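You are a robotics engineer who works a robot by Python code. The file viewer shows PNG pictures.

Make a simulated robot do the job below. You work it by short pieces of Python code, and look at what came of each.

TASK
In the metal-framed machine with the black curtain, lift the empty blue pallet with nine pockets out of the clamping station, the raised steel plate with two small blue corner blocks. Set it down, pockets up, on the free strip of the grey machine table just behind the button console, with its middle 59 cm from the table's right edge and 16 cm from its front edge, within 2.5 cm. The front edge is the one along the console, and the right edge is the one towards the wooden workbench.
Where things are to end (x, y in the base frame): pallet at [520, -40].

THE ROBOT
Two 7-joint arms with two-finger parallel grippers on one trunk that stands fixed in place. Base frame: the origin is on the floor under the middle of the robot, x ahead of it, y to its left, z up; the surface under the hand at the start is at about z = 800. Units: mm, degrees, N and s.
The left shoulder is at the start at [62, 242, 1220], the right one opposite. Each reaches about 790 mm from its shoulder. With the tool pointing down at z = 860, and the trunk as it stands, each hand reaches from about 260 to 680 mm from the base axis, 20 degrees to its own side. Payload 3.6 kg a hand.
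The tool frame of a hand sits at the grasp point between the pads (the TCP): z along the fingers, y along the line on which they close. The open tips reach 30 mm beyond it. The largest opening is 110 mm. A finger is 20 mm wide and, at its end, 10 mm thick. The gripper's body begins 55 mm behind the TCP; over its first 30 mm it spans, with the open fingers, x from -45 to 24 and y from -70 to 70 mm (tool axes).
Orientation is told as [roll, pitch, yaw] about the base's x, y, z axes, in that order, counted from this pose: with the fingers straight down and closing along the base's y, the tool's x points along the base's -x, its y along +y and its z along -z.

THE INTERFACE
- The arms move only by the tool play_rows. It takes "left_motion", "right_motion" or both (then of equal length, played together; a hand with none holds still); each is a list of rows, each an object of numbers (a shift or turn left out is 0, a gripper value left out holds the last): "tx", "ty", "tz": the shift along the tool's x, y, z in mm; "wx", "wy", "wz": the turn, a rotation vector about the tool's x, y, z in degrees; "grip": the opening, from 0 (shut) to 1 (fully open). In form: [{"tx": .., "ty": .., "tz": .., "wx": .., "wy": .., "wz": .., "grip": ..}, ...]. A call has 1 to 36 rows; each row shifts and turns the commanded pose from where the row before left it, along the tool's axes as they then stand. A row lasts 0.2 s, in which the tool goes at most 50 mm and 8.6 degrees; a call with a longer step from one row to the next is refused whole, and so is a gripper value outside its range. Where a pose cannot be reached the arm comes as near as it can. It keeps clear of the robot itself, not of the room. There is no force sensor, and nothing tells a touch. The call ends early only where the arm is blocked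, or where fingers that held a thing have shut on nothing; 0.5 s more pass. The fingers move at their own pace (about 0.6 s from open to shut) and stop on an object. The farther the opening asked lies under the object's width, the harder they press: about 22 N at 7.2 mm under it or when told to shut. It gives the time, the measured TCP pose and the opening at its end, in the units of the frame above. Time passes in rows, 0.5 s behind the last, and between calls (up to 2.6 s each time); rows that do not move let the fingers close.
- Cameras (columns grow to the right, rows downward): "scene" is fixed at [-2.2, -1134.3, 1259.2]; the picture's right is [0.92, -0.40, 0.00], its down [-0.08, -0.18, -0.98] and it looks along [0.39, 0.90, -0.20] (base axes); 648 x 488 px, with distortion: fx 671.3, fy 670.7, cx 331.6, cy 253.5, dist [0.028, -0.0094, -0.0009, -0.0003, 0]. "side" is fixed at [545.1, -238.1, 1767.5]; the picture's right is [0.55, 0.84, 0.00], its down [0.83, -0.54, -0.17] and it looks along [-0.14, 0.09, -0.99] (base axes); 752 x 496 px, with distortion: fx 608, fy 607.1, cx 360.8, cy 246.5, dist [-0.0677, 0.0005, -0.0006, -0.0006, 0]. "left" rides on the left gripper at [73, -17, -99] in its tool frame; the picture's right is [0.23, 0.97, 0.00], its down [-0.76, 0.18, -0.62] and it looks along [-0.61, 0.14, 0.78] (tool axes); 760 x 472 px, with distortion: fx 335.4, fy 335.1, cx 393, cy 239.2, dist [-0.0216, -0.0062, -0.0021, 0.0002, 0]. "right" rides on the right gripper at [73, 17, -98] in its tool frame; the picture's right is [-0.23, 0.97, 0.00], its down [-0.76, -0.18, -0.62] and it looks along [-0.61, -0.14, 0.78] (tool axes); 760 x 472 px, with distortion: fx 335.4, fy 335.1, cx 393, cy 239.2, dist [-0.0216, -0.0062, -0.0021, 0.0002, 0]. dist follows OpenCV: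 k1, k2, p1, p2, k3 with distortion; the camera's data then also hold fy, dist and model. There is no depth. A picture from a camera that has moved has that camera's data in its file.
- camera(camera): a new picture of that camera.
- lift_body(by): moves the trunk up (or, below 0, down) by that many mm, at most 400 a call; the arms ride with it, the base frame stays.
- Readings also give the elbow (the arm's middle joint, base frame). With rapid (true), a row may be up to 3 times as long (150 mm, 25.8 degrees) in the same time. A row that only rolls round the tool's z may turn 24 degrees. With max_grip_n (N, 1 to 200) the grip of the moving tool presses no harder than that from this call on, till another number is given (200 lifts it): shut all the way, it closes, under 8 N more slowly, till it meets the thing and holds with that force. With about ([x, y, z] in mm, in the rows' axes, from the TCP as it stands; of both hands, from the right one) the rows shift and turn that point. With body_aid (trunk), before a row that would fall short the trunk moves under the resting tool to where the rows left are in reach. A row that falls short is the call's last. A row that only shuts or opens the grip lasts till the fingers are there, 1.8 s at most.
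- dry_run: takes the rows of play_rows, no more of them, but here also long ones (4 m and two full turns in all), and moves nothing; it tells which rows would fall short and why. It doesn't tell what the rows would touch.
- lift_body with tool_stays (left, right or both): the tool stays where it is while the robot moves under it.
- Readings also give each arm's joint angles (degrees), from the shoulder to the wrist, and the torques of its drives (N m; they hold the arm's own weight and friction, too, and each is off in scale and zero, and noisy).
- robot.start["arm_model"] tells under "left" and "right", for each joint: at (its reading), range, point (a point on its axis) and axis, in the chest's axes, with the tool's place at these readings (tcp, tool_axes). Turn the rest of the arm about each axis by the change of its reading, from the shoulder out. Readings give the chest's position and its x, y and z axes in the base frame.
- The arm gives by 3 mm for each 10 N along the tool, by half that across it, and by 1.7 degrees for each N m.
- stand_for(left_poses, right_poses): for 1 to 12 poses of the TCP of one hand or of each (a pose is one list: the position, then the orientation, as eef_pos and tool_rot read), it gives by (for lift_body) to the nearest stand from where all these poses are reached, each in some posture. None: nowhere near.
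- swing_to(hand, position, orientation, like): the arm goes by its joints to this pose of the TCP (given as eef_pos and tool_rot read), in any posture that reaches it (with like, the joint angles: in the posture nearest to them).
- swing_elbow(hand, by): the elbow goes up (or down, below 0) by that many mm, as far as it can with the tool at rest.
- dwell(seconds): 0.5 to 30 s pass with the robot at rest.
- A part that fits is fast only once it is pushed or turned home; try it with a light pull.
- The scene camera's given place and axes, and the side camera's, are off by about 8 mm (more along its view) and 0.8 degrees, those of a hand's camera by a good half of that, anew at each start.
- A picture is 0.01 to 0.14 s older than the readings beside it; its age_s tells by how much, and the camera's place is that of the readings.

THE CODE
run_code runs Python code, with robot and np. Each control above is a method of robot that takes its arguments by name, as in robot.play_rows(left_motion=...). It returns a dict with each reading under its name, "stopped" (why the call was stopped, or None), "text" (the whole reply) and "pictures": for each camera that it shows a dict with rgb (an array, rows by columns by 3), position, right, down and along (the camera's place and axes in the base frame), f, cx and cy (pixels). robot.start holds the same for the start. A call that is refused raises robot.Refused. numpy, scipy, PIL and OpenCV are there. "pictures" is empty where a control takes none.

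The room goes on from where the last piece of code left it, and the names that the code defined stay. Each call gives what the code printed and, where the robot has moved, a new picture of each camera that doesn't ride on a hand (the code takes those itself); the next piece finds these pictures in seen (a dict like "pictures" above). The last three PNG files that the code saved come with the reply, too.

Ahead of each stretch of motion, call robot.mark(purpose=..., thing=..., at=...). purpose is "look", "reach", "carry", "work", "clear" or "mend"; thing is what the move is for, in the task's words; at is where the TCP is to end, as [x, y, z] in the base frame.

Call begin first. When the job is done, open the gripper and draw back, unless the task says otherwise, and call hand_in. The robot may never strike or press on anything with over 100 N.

Request:
begin()

```text
The code runs in /workdir/runs/start0.
clock: 0.0
left_eef_pos: [474.4, 4.4, 1246.2]
left_tool_rot: [0.1, -0.2, 0.1]
left_opening: 110.2
left_joint angles: [128.1, 7.0, -95.6, 71.4, 161.9, -121.7, 107.1]
left_joint torques: [14.99, 1.29, 5.58, -1.03, 0.11, 0.07, -0.07]
left_elbow: [330.4, 250.7, 1381.0]
right_eef_pos: [446.5, -338.8, 1246.2]
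right_tool_rot: [0.0, 0.0, -0.1]
right_opening: 110.0
right_joint angles: [140.4, 56.1, -109.8, 94.4, 163.9, -133.0, 86.5]
right_joint torques: [12.27, -5.21, 5.64, -2.06, -0.02, 0.08, -0.01]
right_elbow: [210.8, -483.0, 1346.0]
trunk travel left (down, up): [-336.0, 427.0]
chest position: [43.4, -0.4, 1222.5]
chest axes: [[0.993, 0.0, -0.1179], [0.0, 1.0, 0.0002], [0.1179, -0.0002, 0.993]]
at 0 s; pictures: scene, side
```

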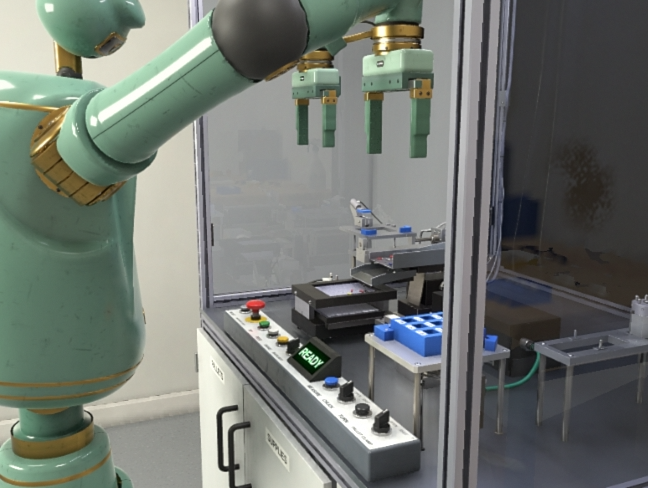

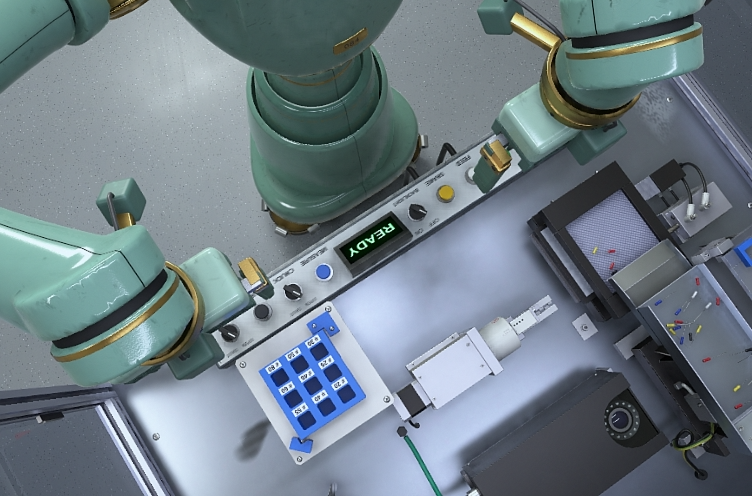

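```python
import numpy as np, cv2
from PIL import Image
print(robot.start.keys())
P0={}
for c in ['scene','side','left','right']:
    r=robot.camera(camera=c)
    P0[c]=r['pictures'][c]
    print(c,{k:v for k,v in P0[c].items() if k!='rgb'})
def save(a,name,s=1,box=None):
    im=Image.fromarray(a)
    if box: im=im.crop(box)
    if s!=1: im=im.resize((int(im.width*s),int(im.height*s)),Image.BICUBIC)
    im.save(name)
save(P0['left']['rgb'],'l.png',1.6)
save(P0['right']['rgb'],'r.png',1.6)
save(P0['side']['rgb'],'s.png',5,(210,270,430,480))
print(robot.start['arm_model'])
```

```text
dict_keys(['stopped', 'text', 'clock', 'left_eef_pos', 'left_tool_rot', 'left_opening', 'left_joint angles', 'left_joint torques', 'left_elbow', 'right_eef_pos', 'right_tool_rot', 'right_opening', 'right_joint angles', 'right_joint torques', 'right_elbow', 'trunk travel left (down, up)', 'chest position', 'chest axes', 'pictures', 'arm_model'])
scene {'position': array([   -2.2, -1134.3,  1259.2]), 'right': array([ 0.9158, -0.4017,  0.    ]), 'down': array([-0.0805, -0.1836, -0.9797]), 'along': array([ 0.3935,  0.8972, -0.2005]), 'f': 671.3, 'cx': 331.6, 'cy': 253.5, 'fy': 670.7, 'dist': array([ 0.028 , -0.0094, -0.0009, -0.0003,  0.    ]), 'model': 'radial', 'age_s': 0.045}
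side {'position': array([ 545.1, -238.1, 1767.5]), 'right': array([0.5457, 0.838 , 0.    ]), 'down': array([ 0.8255, -0.5376, -0.1717]), 'along': array([-0.1439,  0.0937, -0.9851]), 'f': 608.0, 'cx': 360.8, 'cy': 246.5, 'fy': 607.1, 'dist': array([-0.0677,  0.0005, -0.0006, -0.0006,  0.    ]), 'model': 'radial', 'age_s': 0.041}
left {'position': array([ 400.4,  -13.1, 1345.9]), 'right': array([-0.2283,  0.9736, -0.0017]), 'down': array([0.7603, 0.1794, 0.6243]), 'along': array([ 0.6081,  0.1412, -0.7812]), 'f': 335.4, 'cx': 393.0, 'cy': 239.2, 'fy': 335.1, 'dist': array([-0.0216, -0.0062, -0.0021,  0.0002,  0.    ]), 'model': 'radial', 'age_s': 0.044}
right {'position': array([ 373.4, -322. , 1344.4]), 'right': array([0.2255, 0.9743, 0.0012]), 'down': array([ 0.7604, -0.1769,  0.6249]), 'along': array([ 0.6091, -0.14  , -0.7807]), 'f': 335.4, 'cx': 393.0, 'cy': 239.2, 'fy': 335.1, 'dist': array([-0.0216, -0.0062, -0.0021,  0.0002,  0.    ]), 'model': 'radial', 'age_s': 0.051}
{'left': {'at': [128.15, 6.99, -95.62, 71.44, 161.93, -121.67, 107.05], 'range': [[-66.0, 170.0], [-23.0, 147.0], [-147.0, 147.0], [2.0, 144.0], [-164.0, 164.0], [-164.0, 164.0], [-172.0, 172.0]], 'point': [[19.3, 173.9, 0.2], [19.3, 241.9, 0.2], [92.4, 253.3, 57.6], [267.3, 251.1, 191.5], [323.9, 180.9, 226.3], [401.5, 5.1, 264.2], [408.1, 5.0, 209.6]], 'axis': [[0.0, -1.0, 0.0002], [-0.6181, 0.0001, 0.7861], [-0.7803, -0.1218, -0.6135], [0.6057, 0.0971, -0.7897], [-0.396, 0.8977, -0.1934], [-0.8821, 0.2536, 0.397], [-0.1199, 0.0011, 0.9928]], 'slides': [False, False, False, False, False, False, False], 'tcp': [424.3, 4.9, 75.5], 'tool_axes': [[-0.9928, -0.0011, -0.1199], [-0.001, 1.0, -0.0012], [0.1199, -0.0011, -0.9928]]}, 'right': {'at': [140.42, 56.07, -109.79, 94.41, 163.86, -133.04, 86.51], 'range':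 [[-66.0, 170.0], [-23.0, 147.0], [-147.0, 147.0], [2.0, 144.0], [-164.0, 164.0], [-164.0, 164.0], [-172.0, 172.0]], 'point': [[19.3, -173.5, 0.2], [19.3, -241.5, 0.2], [52.6, -319.2, 40.5], [152.3, -485.0, 145.8], [231.5, -453.8, 191.7], [374.2, -338.8, 260.6], [380.9, -338.8, 206.0]], 'axis': [[0.0, -1.0, 0.0002], [0.7711, -0.0001, -0.6368], [0.3554, -0.8297, 0.4305], [-0.5467, 0.1891, 0.8157], [0.7286, 0.5875, 0.3521], [0.9185, -0.0528, -0.3919], [0.121, -0.0004, -0.9927]], 'slides': [False, False, False, False, False, False, False], 'tcp': [397.2, -338.9, 72.0], 'tool_axes': [[-0.9927, -0.0001, -0.121], [-0.0001, 1.0, -0.0004], [0.121, -0.0004, -0.9927]]}}
at 0 s; pictures: l.png, r.png, s.png
```

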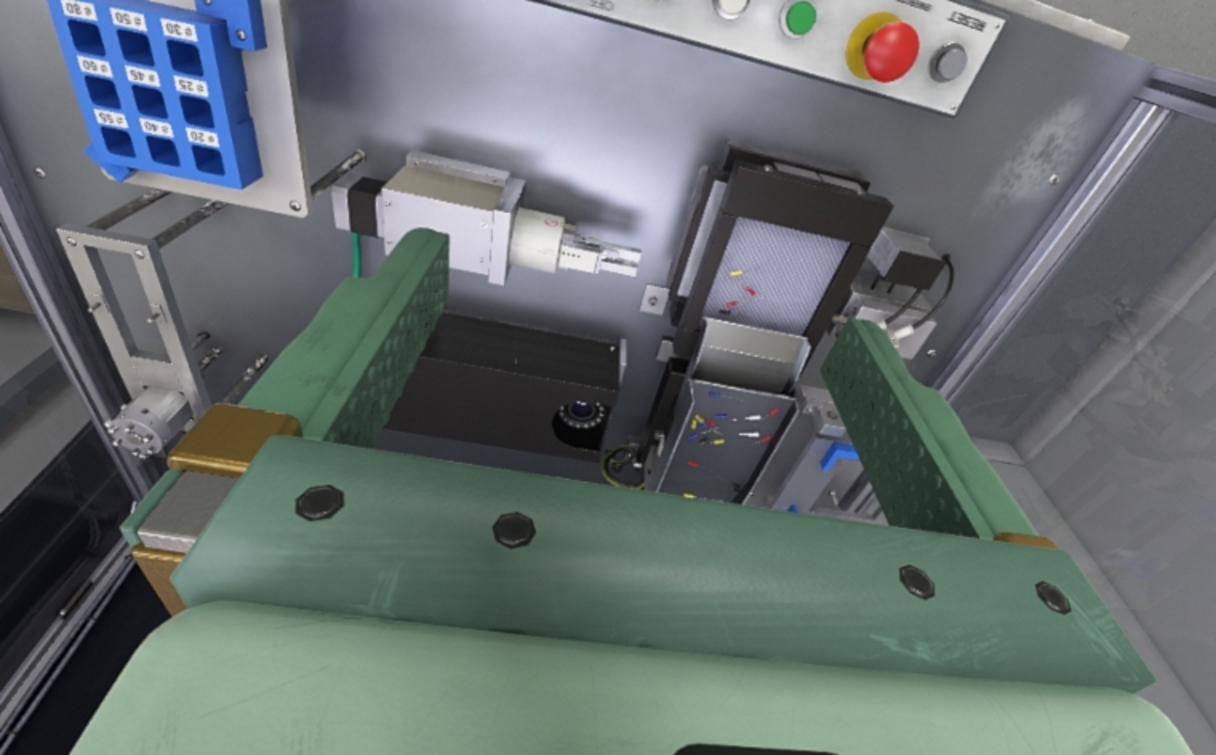

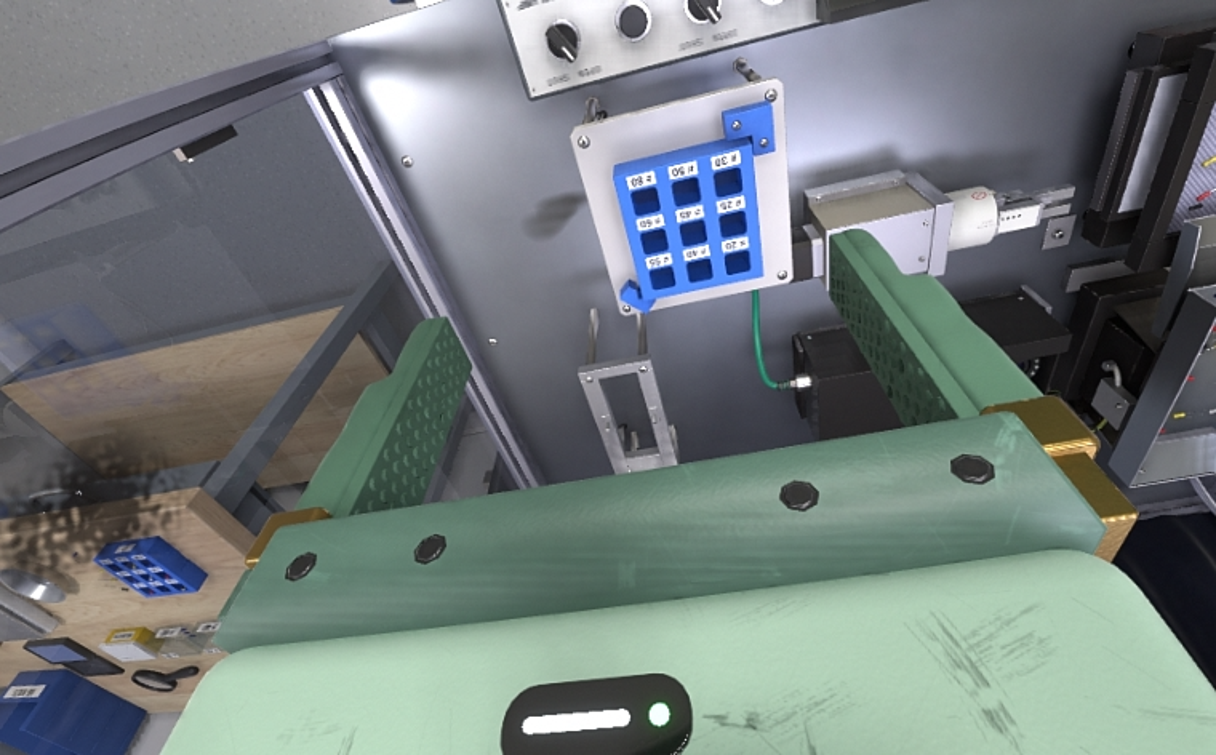

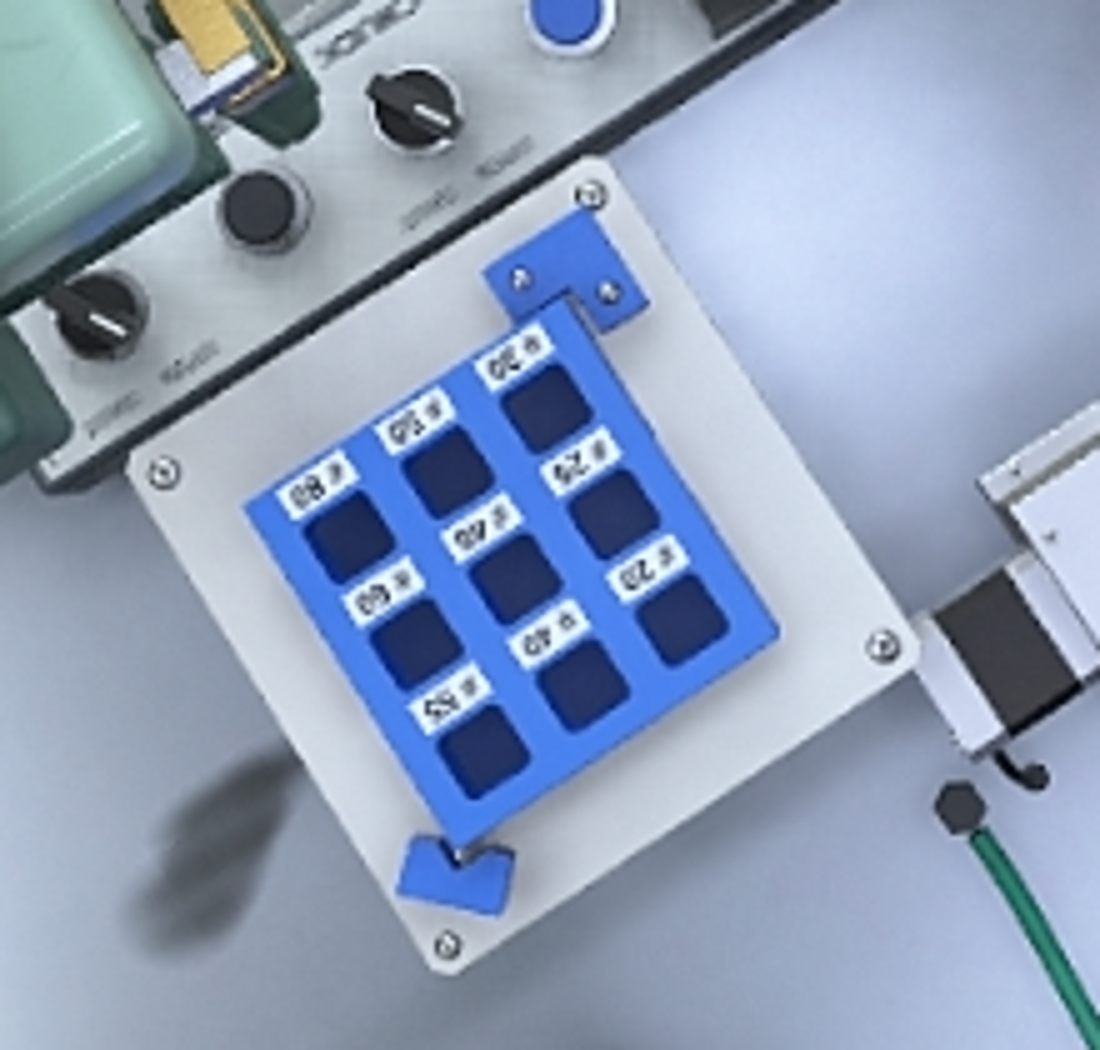

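```python
save(P0['scene']['rgb'],'a.png',5,(290,280,530,488))
save(P0['right']['rgb'],'b.png',5,(300,0,540,210))
save(P0['left']['rgb'],'c.png',5,(0,0,240,170))
```

```text
at 0 s; pictures: a.png, b.png, c.png
```

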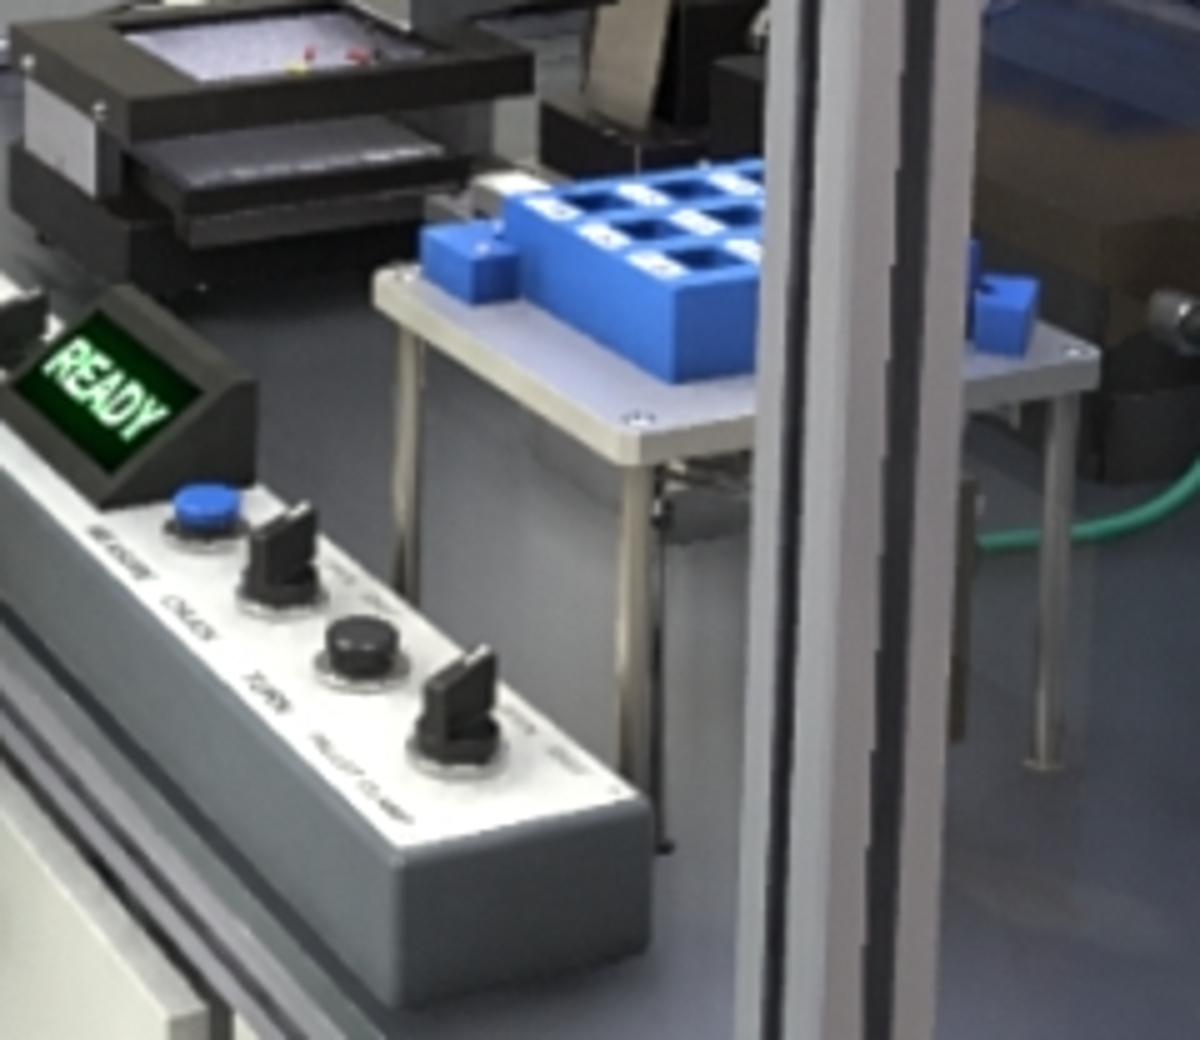

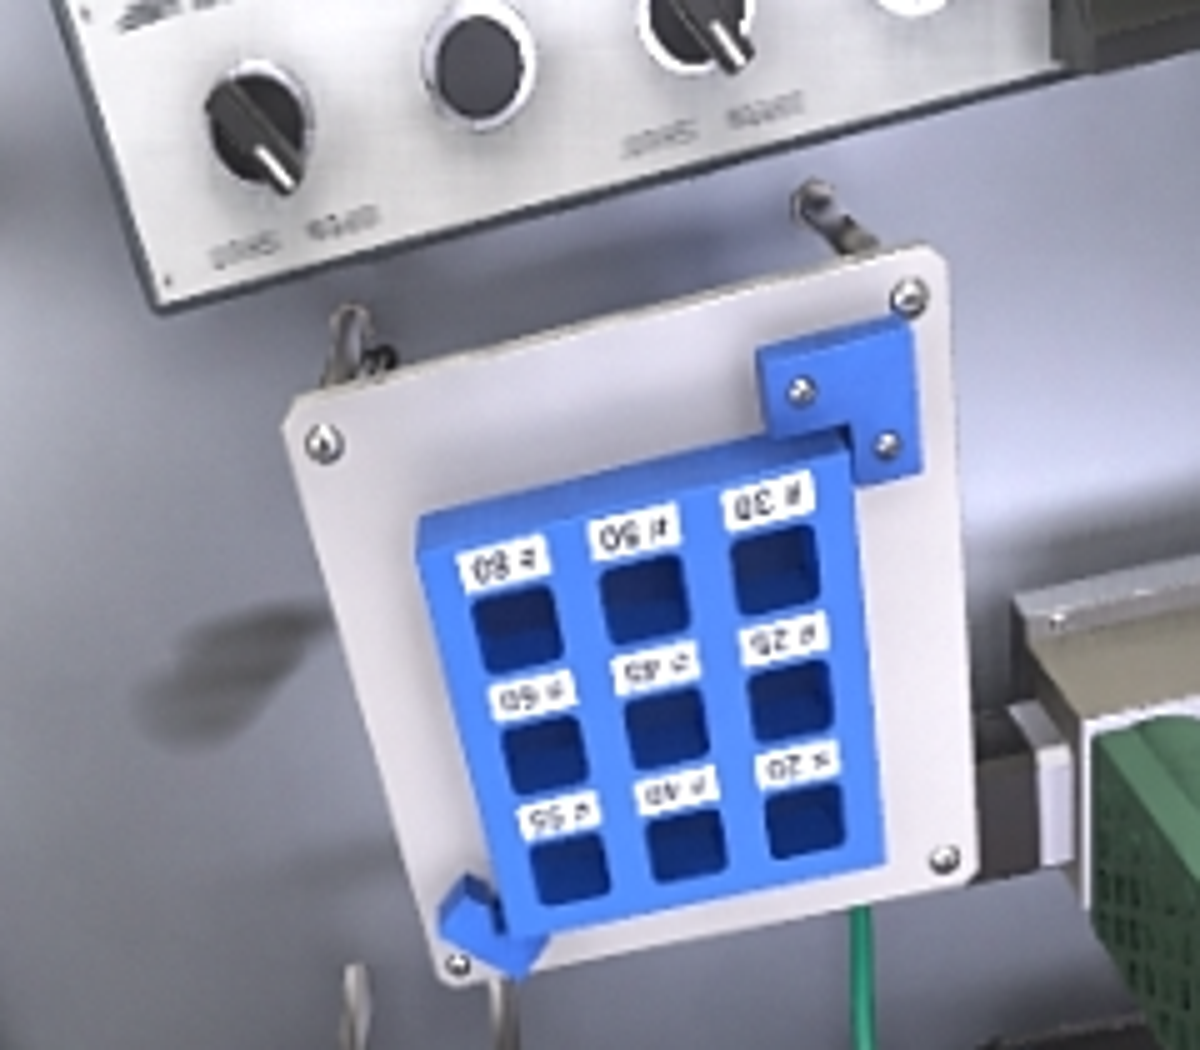

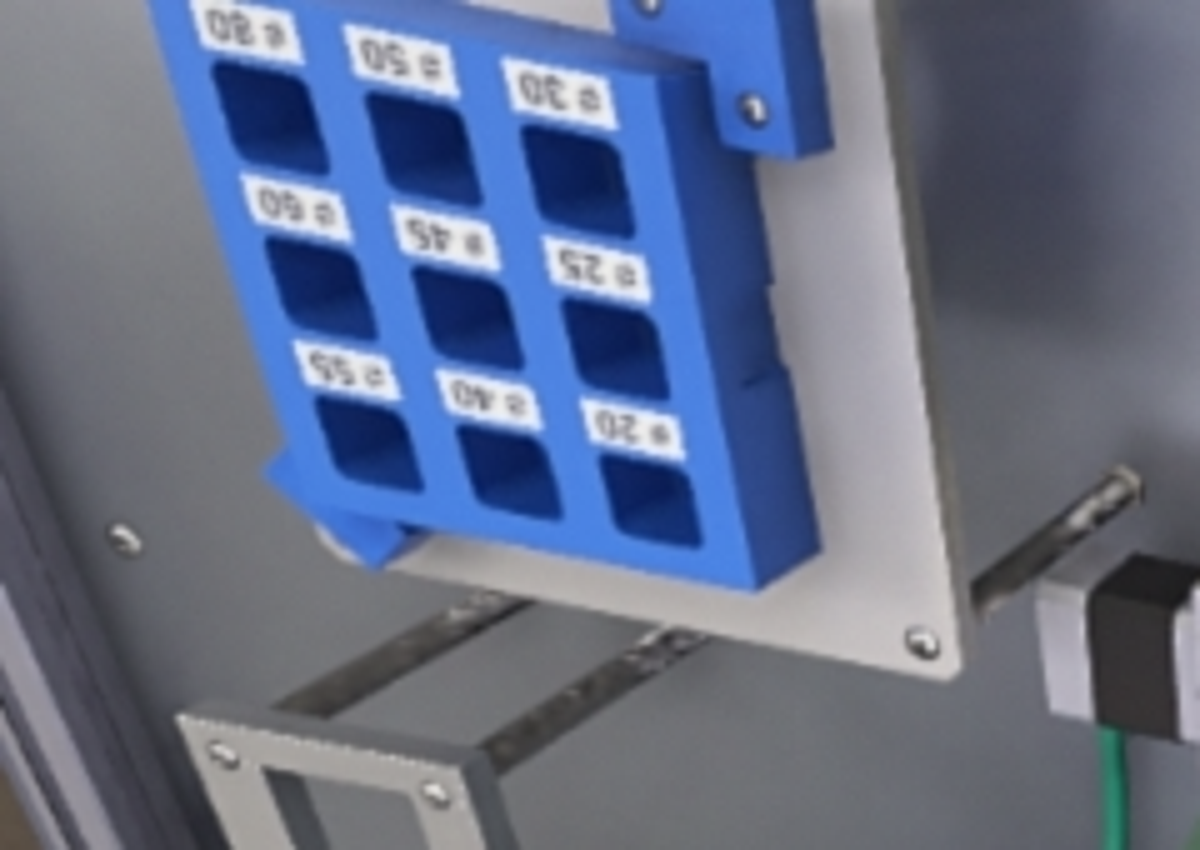

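```python
from scipy.optimize import least_squares
from scipy.spatial.transform import Rotation as Rot
def K(p): return np.array([[p['f'],0,p['cx']],[0,p['fy'],p['cy']],[0,0,1.]])
def Rm(p): return np.array([p['right'],p['down'],p['along']]).T
def ray(p,uv):
    n=cv2.undistortPoints(np.array([[uv]],float),K(p),np.array(p['dist'],float))[0,0]
    d=Rm(p)@np.array([n[0],n[1],1.]); return d/np.linalg.norm(d)
def proj(p,X,dp=np.zeros(3),dr=np.zeros(3)):
    R=Rot.from_rotvec(dr).as_matrix()@Rm(p)
    Xc=(np.atleast_2d(X)-p['position']-dp)@R
    return cv2.projectPoints(Xc.astype(float),np.zeros(3),np.zeros(3),K(p),np.array(p['dist'],float))[0][:,0]
def atz(p,uv,z):
    d=ray(p,uv); return p['position']+d*(z-p['position'][2])/d[2]
def cr(o,s,uv): return (o[0]+(uv[0]+.5)/s-.5,o[1]+(uv[1]+.5)/s-.5)
obs={}
def add(cam,o,s,d):
    for k,v in d.items(): obs.setdefault(k,{})[cam]=cr(o,s,v)
add('side',(210,270),5,dict(A=(563,302),B=(245,507),C=(457,848),D=(779,632),sNL=(591,194),sNR=(163,472),sFR=(447,945),sFL=(883,646),b1=(519,279),b2=(609,292),turn=(257,208)))
add('right',(300,0),5,dict(A=(848,461),B=(418,553),C=(513,938),D=(886,862),sNL=(908,297),sNR=(323,442),sFR=(457,963),sFL=(944,858),b1=(800,390),b2=(886,444),turn=(478,66),legNL=(815,203)))
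add('left',(0,0),5,dict(A=(657,73),D=(755,590),C=(311,504),sFL=(922,642),b2=(752,107),ts=(124,539)))
add('scene',(290,280),5,dict(A=(505,197),B=(675,287),sNR=(638,417),sNL=(403,273),sFR=(1075,350),turn=(361,633)))
add('right',(0,0),1.6,dict(ts=(492,341),ts0=(407,161),sq=(1059,233)))
add('left',(0,0),1.6,dict(sq=(653,300)))
add('side',(0,0),1,dict(ts0=(156,436),sq=(585,326)))
def bundle(P,obs,sig):
    names=[k for k in obs if len(obs[k])>1]; cams=list(sig)
    def tri(k):
        A=np.zeros((3,3));b=np.zeros(3)
        for c,uv in obs[k].items():
            d=ray(P[c],uv);M=np.eye(3)-np.outer(d,d);A+=M;b+=M@P[c]['position']
        return np.linalg.solve(A,b)
    x0=np.concatenate([np.zeros(6*len(cams))]+[tri(k) for k in names])
    def f(x):
        r=[]
        for i,c in enumerate(cams):
            r+=list(x[6*i:6*i+3]/sig[c][0])+list(x[6*i+3:6*i+6]/np.radians(sig[c][1]))
        for j,k in enumerate(names):
            X=x[6*len(cams)+3*j:][:3]
            for c,uv in obs[k].items():
                i=cams.index(c)
                r+=list((proj(P[c],X,x[6*i:6*i+3],x[6*i+3:6*i+6])[0]-uv)/0.5)
        return np.array(r)
    s=least_squares(f,x0,x_scale='jac')
    Pc={}
    for i,c in enumerate(cams):
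        q=dict(P[c]);R=Rot.from_rotvec(s.x[6*i+3:6*i+6]).as_matrix()@Rm(q)
        q['position']=q['position']+s.x[6*i:6*i+3];q['right'],q['down'],q['along']=R.T;Pc[c]=q
        print(c,s.x[6*i:6*i+3].round(1),np.degrees(s.x[6*i+3:6*i+6]).round(2))
    X={k:s.x[6*len(cams)+3*j:][:3] for j,k in enumerate(names)}
    print('cost',s.cost,len(s.fun)-len(s.x))
    for j,k in enumerate(names): print(k,X[k].round(1),x0[6*len(cams)+3*j:][:3].round(1))
    return Pc,X
Pc,X=bundle(P0,obs,dict(scene=(6,.5),side=(6,.5),left=(3,.3),right=(3,.3)))
for a,b in ['AB','BC','CD','DA']: print(a,b,np.linalg.norm(X[a]-X[b]),np.degrees(np.arctan2(*(X[b]-X[a])[[1,0]])))
```

```text
scene [ 1.2 -1.8 -1. ] [-0.06 -0.08 -0.46]
side [ 4.1  5.2 -3.3] [-0.09  0.38  0.09]
left [ 2.7 -1.1 -2.2] [ 0.27 -0.04  0.01]
right [-4.   0.2  3.3] [-0.02 -0.16  0.17]
cost 15.423188203874915 38
A [ 491.4 -261.5  949.9] [ 488.8 -262.2  952.8]
B [ 491.2 -360.7  950.9] [ 488.8 -360.6  954.2]
C [ 596.1 -360.   951.6] [ 595.8 -362.6  952.8]
D [ 595.2 -260.1  951.8] [ 595.4 -263.   951.8]
sNL [ 468.5 -240.1  921.5] [ 465.9 -240.8  924.2]
sNR [ 469.2 -379.2  922. ] [ 466.9 -379.   925.1]
sFR [ 617.5 -380.7  920.7] [ 613.8 -380.4  924.7]
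sFL [ 615.3 -239.4  920.8] [ 615.9 -242.4  920.1]
b1 [ 478.9 -268.5  937.4] [ 479.9 -271.2  943.3]
b2 [ 495.2 -250.1  937.3] [ 495.3 -252.8  938.3]
turn [ 409.8 -327.4  847.1] [ 408.1 -327.5  849.5]
ts [ 703.2 -574.1  788.6] [ 695.8 -568.   800.6]
ts0 [ 478.6 -575.9  787.4] [ 480.6 -581.   779. ]
sq [704.5  87.3 794.3] [708.6  87.6 786.8]
A B 99.20853114743268 -90.10488936805675
B C 104.8336219868258 0.36719558076875664
C D 99.92389344909483 90.5209673207977
D A 103.7669944718908 -179.23337455692624
at 0 s; pictures: none, as the robot has not moved
```

```python
save(P0['scene']['rgb'],'a.png',4,(190,240,450,488))
save(P0['side']['rgb'],'b.png',3.5,(290,130,630,440))
save(P0['right']['rgb'],'c.png',4,(170,0,450,240))
```

```text
at 0 s; pictures: a.png, b.png, c.png
```

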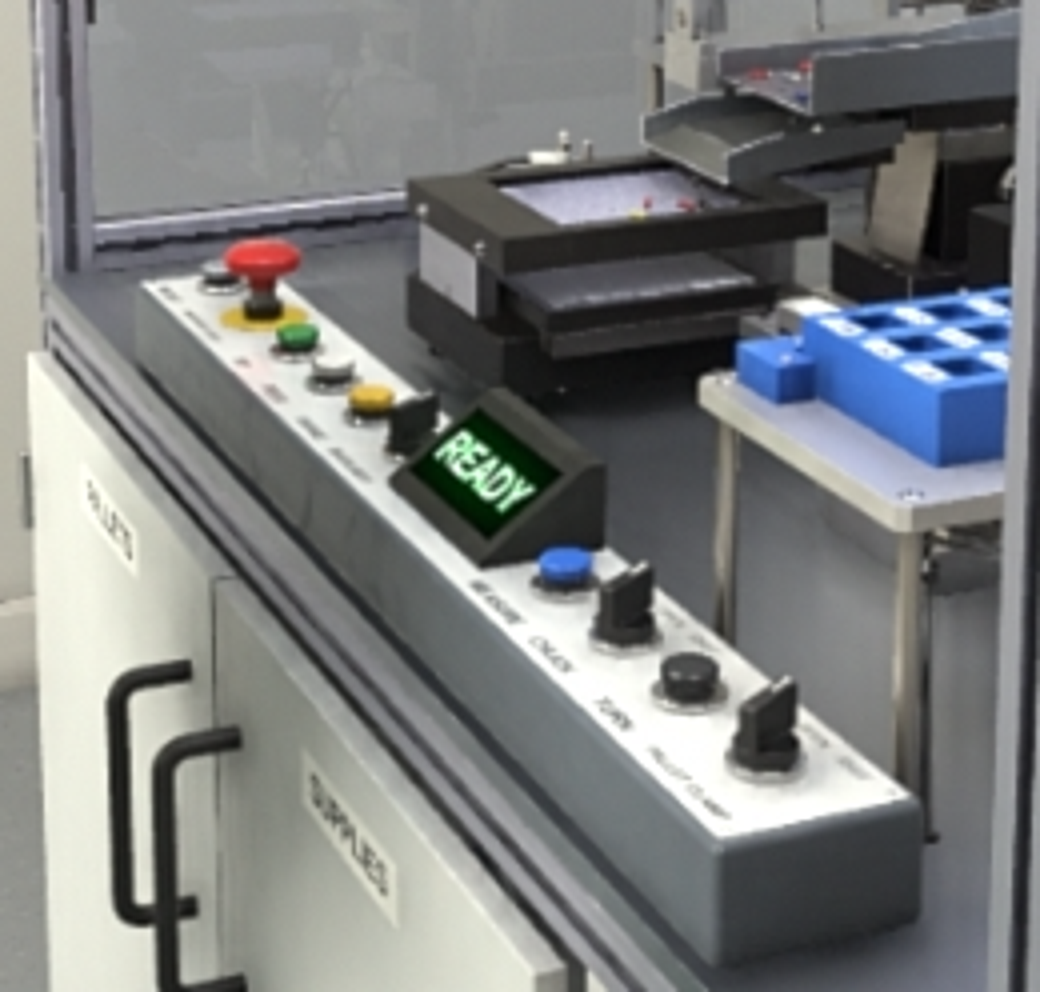

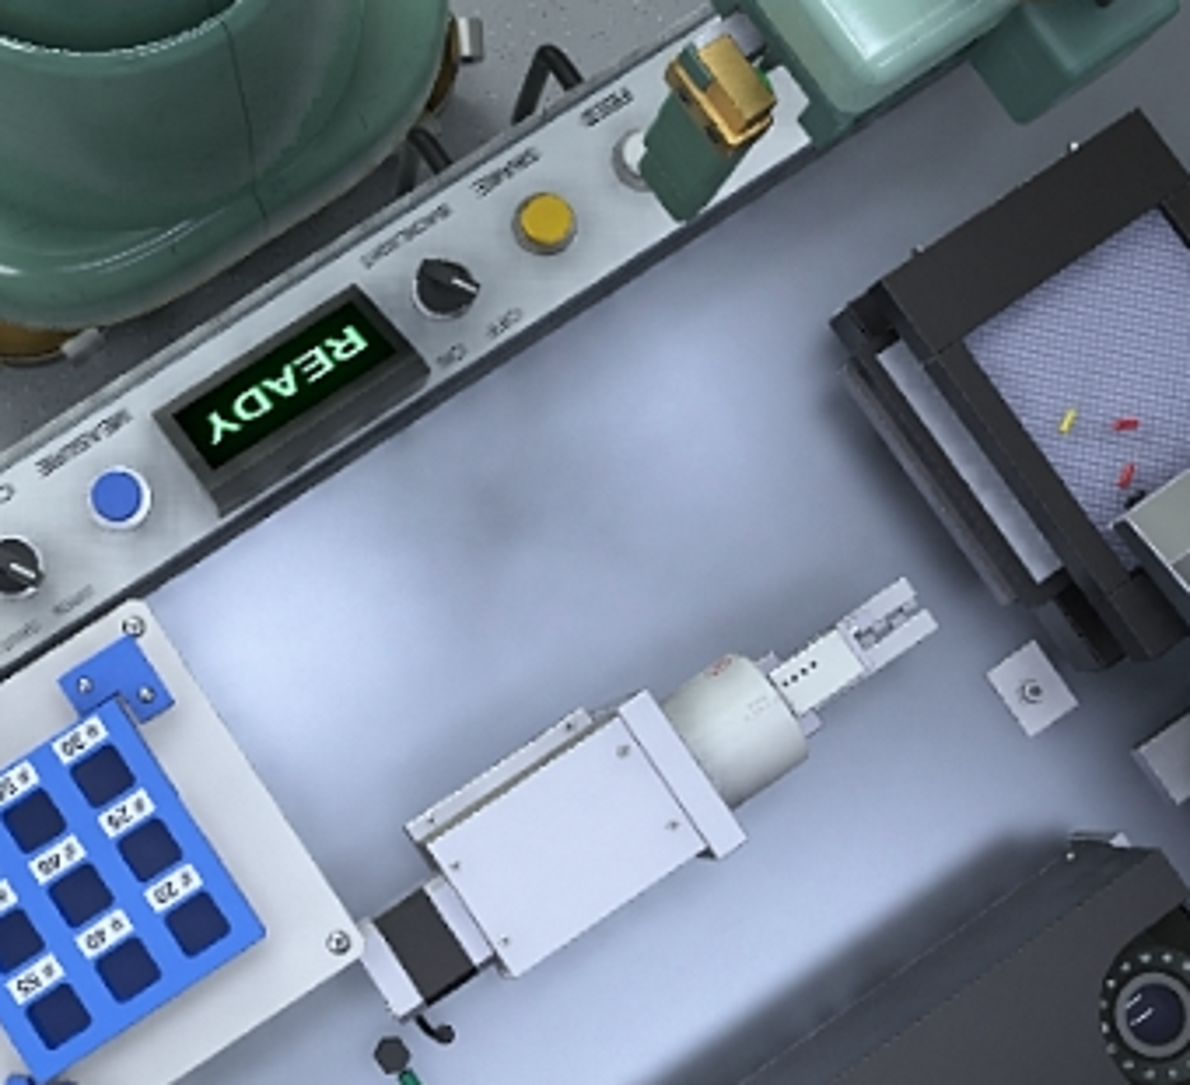

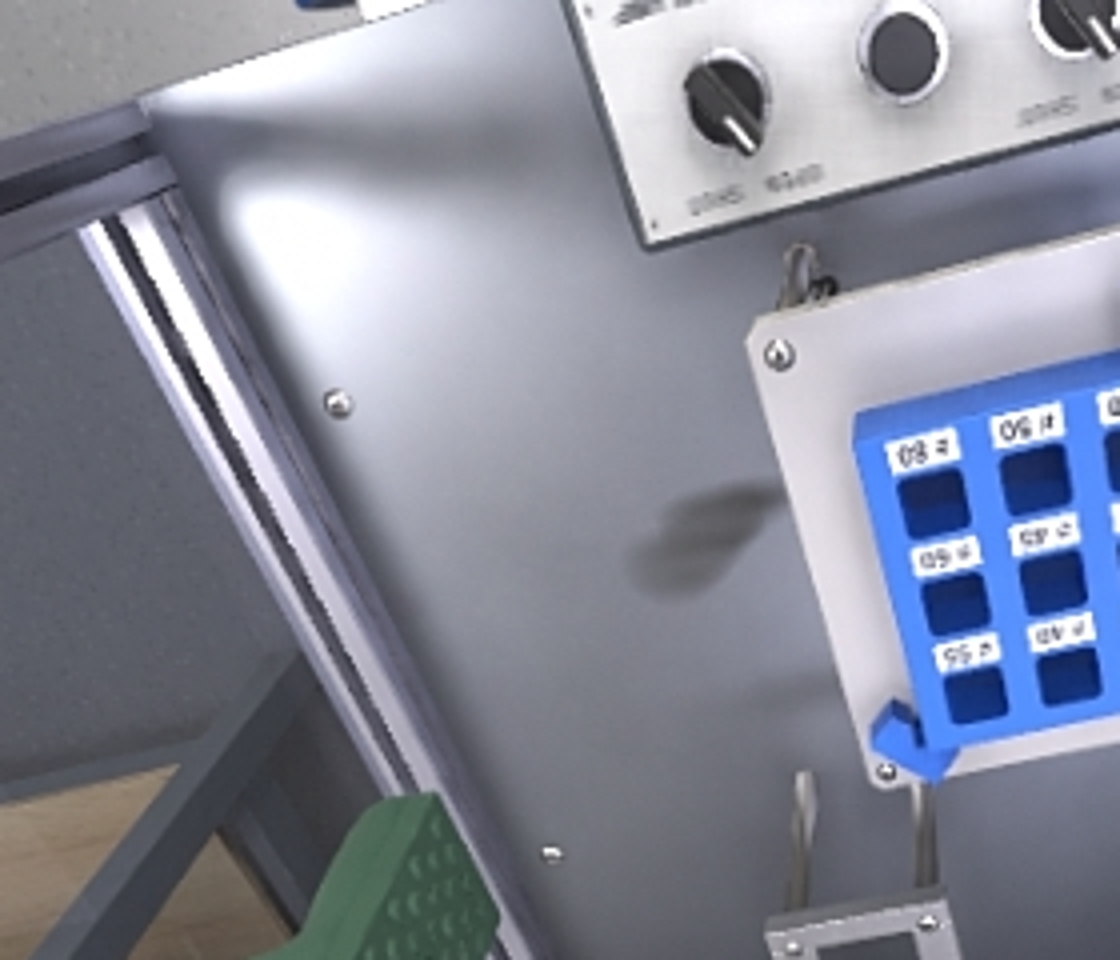

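```python
add('scene',(190,240),4,dict(blue=(566,560),yel=(372,393),green=(297,331),cs=(894,793),dNR=(484,566),dNL=(392,483),yp=(638,214),rp=(689,205)))
add('side',(290,130),3.5,dict(blue=(116,496),yel=(546,220),dNR=(153,411),dNL=(355,285),yp=(1067,421),rp=(1127,475),c1=(623,750),c2=(672,825),c3=(455,864),f1=(431,820),f2=(569,726)))
add('right',(170,0),4,dict(cs=(654,224),ts0=(338,403),ts=(551,854)))
add('right',(300,0),5,dict(f1=(1057,618)))
add('left',(0,0),1.6,dict(green=(800,18),yp=(737,273),rp=(730,305),c1=(483,224),c2=(482,258),c3=(390,203)))
add('right',(0,0),1.6,dict(c1=(923,222),c2=(920,257)))
Pc,X=bundle(P0,obs,dict(scene=(6,.5),side=(6,.5),left=(3,.3),right=(3,.3)))
def zon(p,uv,xy):
    d=ray(p,uv);o=p['position'];t=(np.array(xy)-o[:2])@d[:2]/(d[:2]@d[:2]);return o+d*t
print('leg FR foot',zon(Pc['scene'],cr((290,280),5,(1043,766)),X['sFR'][:2]))
print('leg NL foot',zon(Pc['right'],cr((300,0),5,(815,203)),X['sNL'][:2]))
print('leg FL foot',zon(Pc['left'],cr((0,0),5,(1124,485)),X['sFL'][:2]))
print('B bottom',zon(Pc['scene'],cr((290,280),5,(673,383)),X['B'][:2]))
print('D bottom',zon(Pc['left'],cr((0,0),5,(821,551)),X['D'][:2]))
ct=atz(Pc['scene'],cr((190,240),4,(720,845)),X['cs'][2]);print('console corner',ct, zon(Pc['scene'],cr((190,240),4,(720,965)),ct[:2]))
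d=atz(Pc['scene'],cr((190,240),4,(605,547)),X['cs'][2]);print('disp back',d, zon(Pc['scene'],cr((190,240),4,(605,463)),d[:2]))
for z in (790,800):
    print(z,'front edge',atz(Pc['right'],cr((170,0),4,(300,40)),z),atz(Pc['right'],cr((170,0),4,(140,95)),z),'side rail',atz(Pc['right'],cr((170,0),4,(178,185)),z))
    print('feeder',atz(Pc['side'],cr((290,130),3.5,(832,322)),z+20))
im=P0['side']['rgb'].copy()
im=cv2.resize(im,None,fx=2,fy=2,interpolation=cv2.INTER_CUBIC)
q=proj(Pc['side'],np.array([[468,-90,795],[572,-90,795],[572,10,795],[468,10,795.]]))
cv2.polylines(im,[(q*2).astype(np.int32)],True,(255,0,0),1);save(im,'a.png')
```

```text
scene [ 4.3 -4.9 -0.9] [ 0.26  0.14 -0.24]
side [ 2.9  5.5 -4. ] [-0.08  0.35 -0.1 ]
left [ 2.5 -1.9 -2.9] [ 0.22 -0.08  0.01]
right [-4.3  1.8  4.2] [-0.02 -0.16 -0.01]
cost 27.593704159781836 58
A [ 490.7 -260.6  952.7] [ 488.8 -262.2  952.8]
B [ 490.4 -359.5  953.3] [ 488.8 -360.6  954.2]
C [ 595.  -359.1  953.6] [ 595.8 -362.6  952.8]
D [ 594.1 -259.6  954.1] [ 595.4 -263.   951.8]
sNL [ 467.8 -239.2  924.6] [ 465.9 -240.8  924.2]
sNR [ 468.4 -378.   924.4] [ 466.9 -379.   925.1]
sFR [ 616.2 -379.9  922.9] [ 613.8 -380.4  924.7]
sFL [ 614.2 -239.1  923.2] [ 615.9 -242.4  920.1]
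b1 [ 478.4 -267.7  939.8] [ 479.9 -271.2  943.3]
b2 [ 494.6 -249.4  940. ] [ 495.3 -252.8  938.3]
turn [ 409.2 -326.   849.8] [ 408.1 -327.5  849.5]
ts [ 702.2 -573.4  790.4] [ 695.8 -567.9  800.8]
ts0 [ 477.1 -574.1  790. ] [ 480.6 -581.1  778.6]
sq [704.1  86.1 796.7] [708.6  87.6 786.8]
blue [ 409.4 -215.7  849.9] [ 405.9 -217.4  848.4]
yel [409.5  10.4 850.4] [405.4  10.5 846.7]
green [408.4 122.  849.9] [402.4 124.8 846.1]
cs [ 438.9 -419.5  837.3] [ 436.6 -417.8  837.6]
dNR [ 386.1 -182.1  839.1] [ 382.5 -183.8  837.2]
dNL [386.5 -75.3 838.4] [382.6 -76.3 835.4]
yp [608.2 137.2 885.6] [605.7 139.4 882.2]
rp [641.4 143.3 886.4] [639.4 145.7 882.8]
c1 [618.1 -98.9 874.9] [ 620.6 -100.7  868.8]
c2 [654.1 -98.2 873.2] [ 657.2 -100.   866.9]
c3 [ 618.5 -181.8  873.2] [ 621.4 -185.8  864.4]
f1 [ 601.6 -176.3  807.1] [ 604.3 -179.1  803.8]
leg FR foot [ 613.33830681 -377.62365358  790.4272288 ]
leg NL foot [ 467.79824152 -239.18028909  794.3814109 ]
leg FL foot [ 613.71589761 -239.53640933  789.57047321]
B bottom [ 490.85756452 -359.77053292  924.80077684]
D bottom [ 594.55738383 -259.2956398   925.62944394]
console corner [ 369.51946509 -427.56316396  837.34372845] [ 369.7670679  -427.6911091   795.17449809]
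disp back [ 442.14166407 -180.92307924  837.34372845] [ 442.18271878 -180.94193358  874.08464859]
790 front edge [ 361.49237005 -529.63891168  790.        ] [ 362.68679671 -593.39941393  790.        ] side rail [ 391.73044397 -595.34124728  790.        ]
feeder [516.06120723 104.09489232 810.        ]
800 front edge [ 361.62839984 -525.89013704  800.        ] [ 362.80144238 -588.50911847  800.        ] side rail [ 391.32511369 -590.41618667  800.        ]
feeder [516.3966398  100.56387187 820.        ]
at 0 s; pictures: a.png
```

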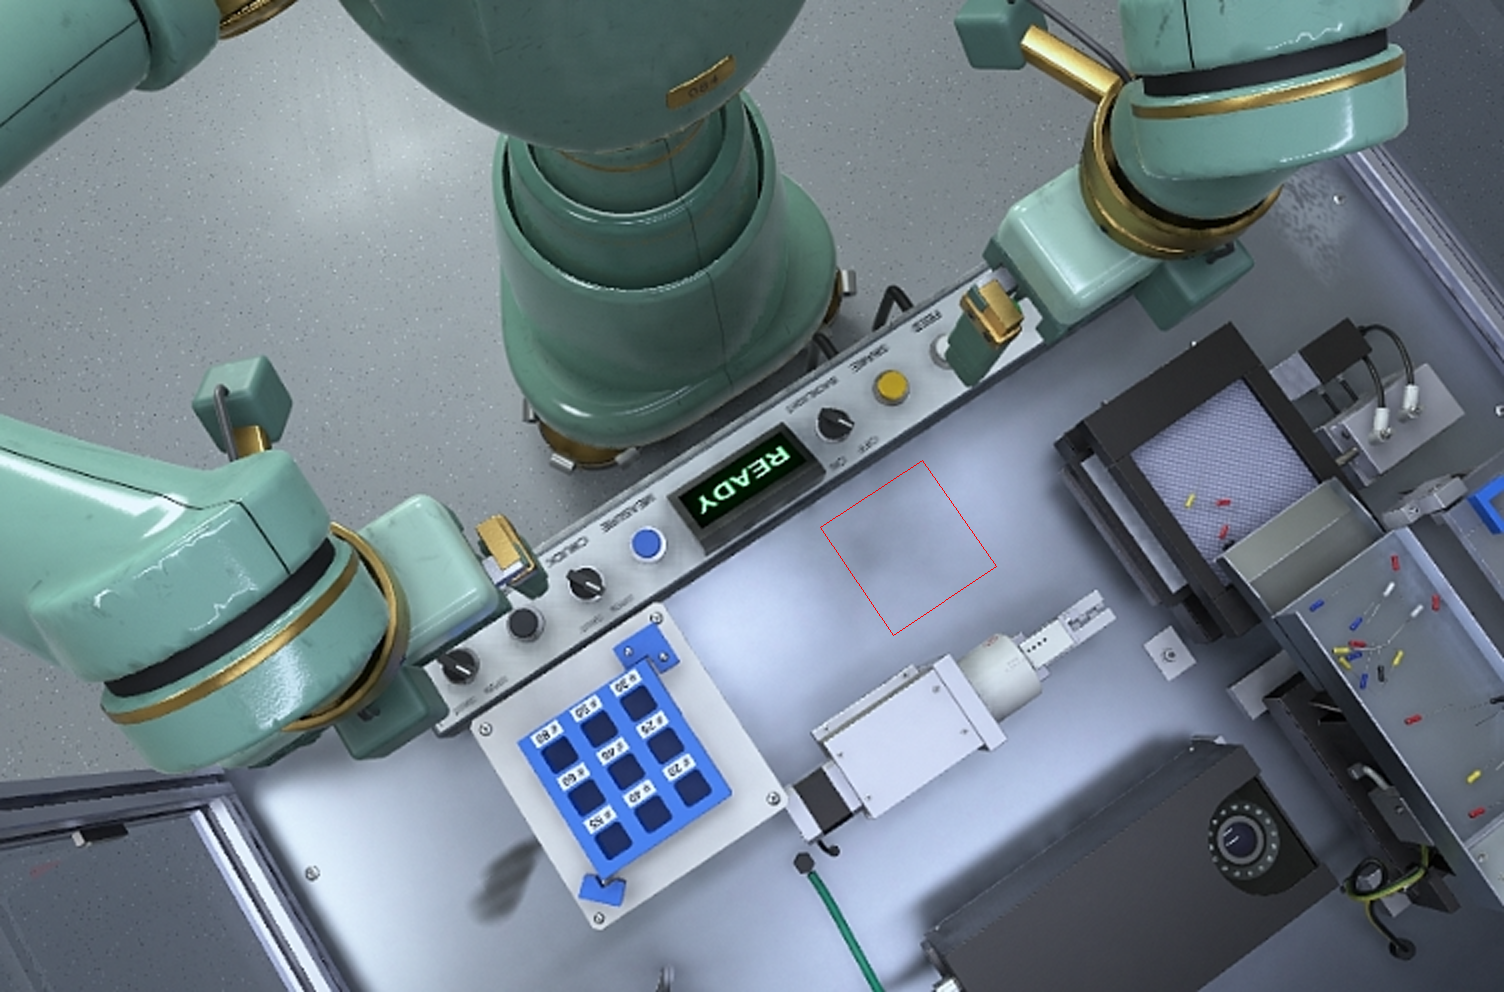

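```python
R0=np.diag([-1.,1,-1])
def Rtool(rpy): return Rot.from_euler('xyz',rpy,degrees=True).as_matrix()@R0
def rows_from(p0,rpy0,pts,rpy1=None,grip=None):
    Ra=Rtool(rpy0);Rb=Rtool(rpy1) if rpy1 is not None else Ra
    w=Rot.from_matrix(Ra.T@Rb).as_rotvec()/len(pts)
    rows=[];p=np.array(p0,float);R=Ra
    for q in pts:
        t=R.T@(np.array(q)-p);p=np.array(q,float);R=R@Rot.from_rotvec(w).as_matrix()
        r=dict(tx=t[0],ty=t[1],tz=t[2],wx=np.degrees(w[0]),wy=np.degrees(w[1]),wz=np.degrees(w[2]))
        r={k:float(v) for k,v in r.items()}
        if grip is not None:r['grip']=grip
        rows.append(r)
    return rows
def line(a,b,n):
    a=np.array(a,float);b=np.array(b,float)
    return [a+(b-a)*(0.5-0.5*np.cos(np.pi*(i+1)/n)) for i in range(n)]
st=robot.start
pts=[[542,-310,1010],[542,-310,960],[542,-310,1005],[525,-140,1000],[520,-40,930],[520,-40,826],[520,-40,960]]
print(robot.dry_run(right_motion=rows_from(st['right_eef_pos'],st['right_tool_rot'],pts,[0,0,0]))['text'])
print(robot.stand_for(right_poses=[p+[0,0,0] for p in pts])['text'])
```

```text
every row is in reach
by: -300.0
at 0 s; pictures: scene, side
```

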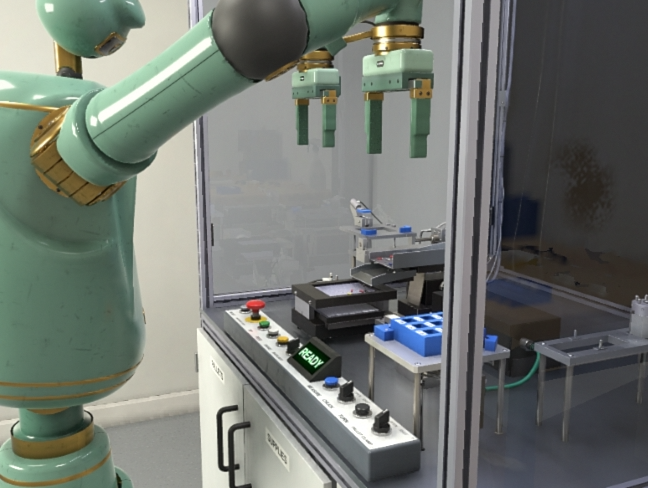

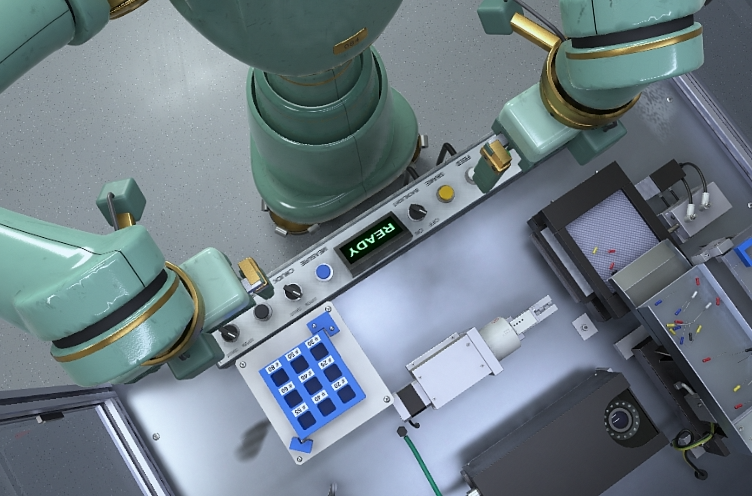

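```python
for p in pts+[[520,-150,990],[520,-100,900],[520,-40,880],[520,-40,900]]:
    print(p,robot.stand_for(right_poses=[p+[0,0,0]])['text'])
```

```text
[542, -310, 1010] by: 0.0
[542, -310, 960] by: -100.0
[542, -310, 1005] by: 0.0
[525, -140, 1000] by: 0.0
[520, -40, 930] by: -300.0
[520, -40, 826] by: -100.0
[520, -40, 960] by: -300.0
[520, -150, 990] by: 0.0
[520, -100, 900] by: -200.0
[520, -40, 880] by: -300.0
[520, -40, 900] by: -300.0
at 0 s; pictures: scene, side
```

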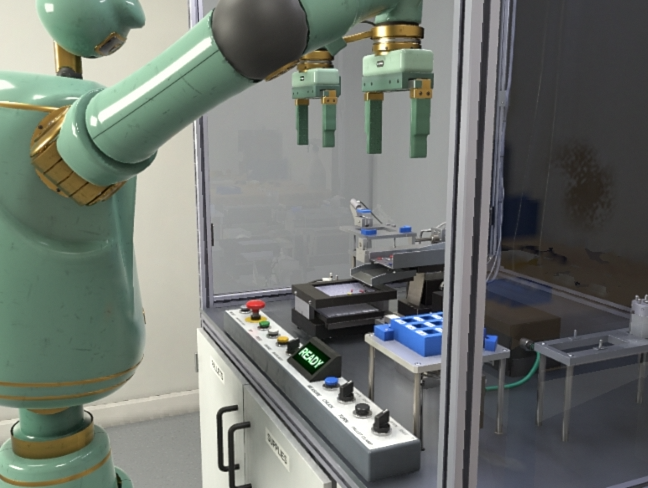

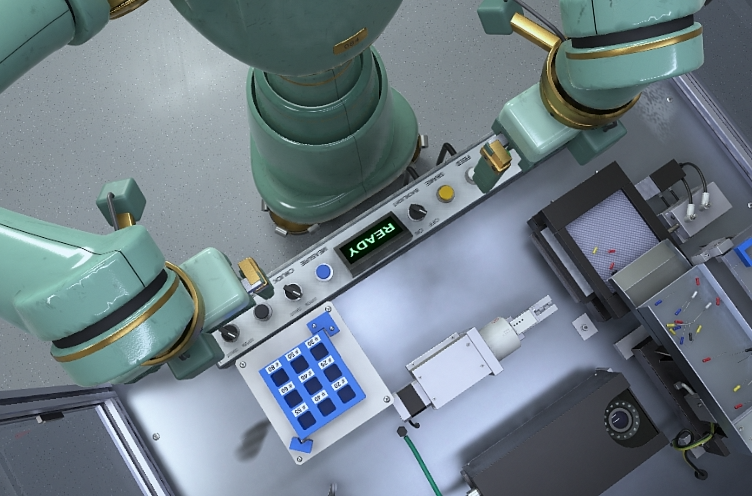

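```python
def show(r):
    print(r['stopped'],*[f"\n {k}: {r[k]}" for k in ['right_eef_pos','right_tool_rot','right_opening','right_joint angles','right_joint torques','right_elbow','left_eef_pos','chest position']])
def bez(ctrl,n):
    ctrl=np.array(ctrl,float);ts=np.linspace(0,1,400)
    def ev(t):
        c=ctrl
        while len(c)>1:c=c[:-1]*(1-t)+c[1:]*t
        return c[0]
    c=np.array([ev(t) for t in ts]);s=np.r_[0,np.cumsum(np.linalg.norm(np.diff(c,axis=0),axis=1))]
    u=[s[-1]*(0.5-0.5*np.cos(np.pi*(i+1)/n)) for i in range(n)]
    return [np.array([np.interp(x,s,c[:,k]) for k in range(3)]) for x in u]
robot.mark(purpose='reach',thing='blue pallet',at=[542,-310,960])
pts=bez([st['right_eef_pos'],[542,-310,1110],[542,-310,1005]],10)
r1=robot.play_rows(right_motion=rows_from(st['right_eef_pos'],st['right_tool_rot'],pts,[0,0,0],grip=1.0))
show(r1)
P1=robot.camera(camera='right')['pictures']['right']
save(P1['rgb'],'a.png',2)
```

```text
None 
 right_eef_pos: [541.8, -310.0, 1007.2] 
 right_tool_rot: [0.0, 0.0, -0.1] 
 right_opening: 110.0 
 right_joint angles: [101.8, 47.9, -102.2, 84.4, 124.2, -98.3, 65.9] 
 right_joint torques: [16.73, -1.1, 6.35, -0.2, 0.09, -0.02, 0.03] 
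 right_elbow: [294.1, -451.2, 1234.8] 
 left_eef_pos: [474.5, 4.2, 1246.4] 
 chest position: [43.4, -0.5, 1222.5]
at 3 s; pictures: scene, side, a.png
```

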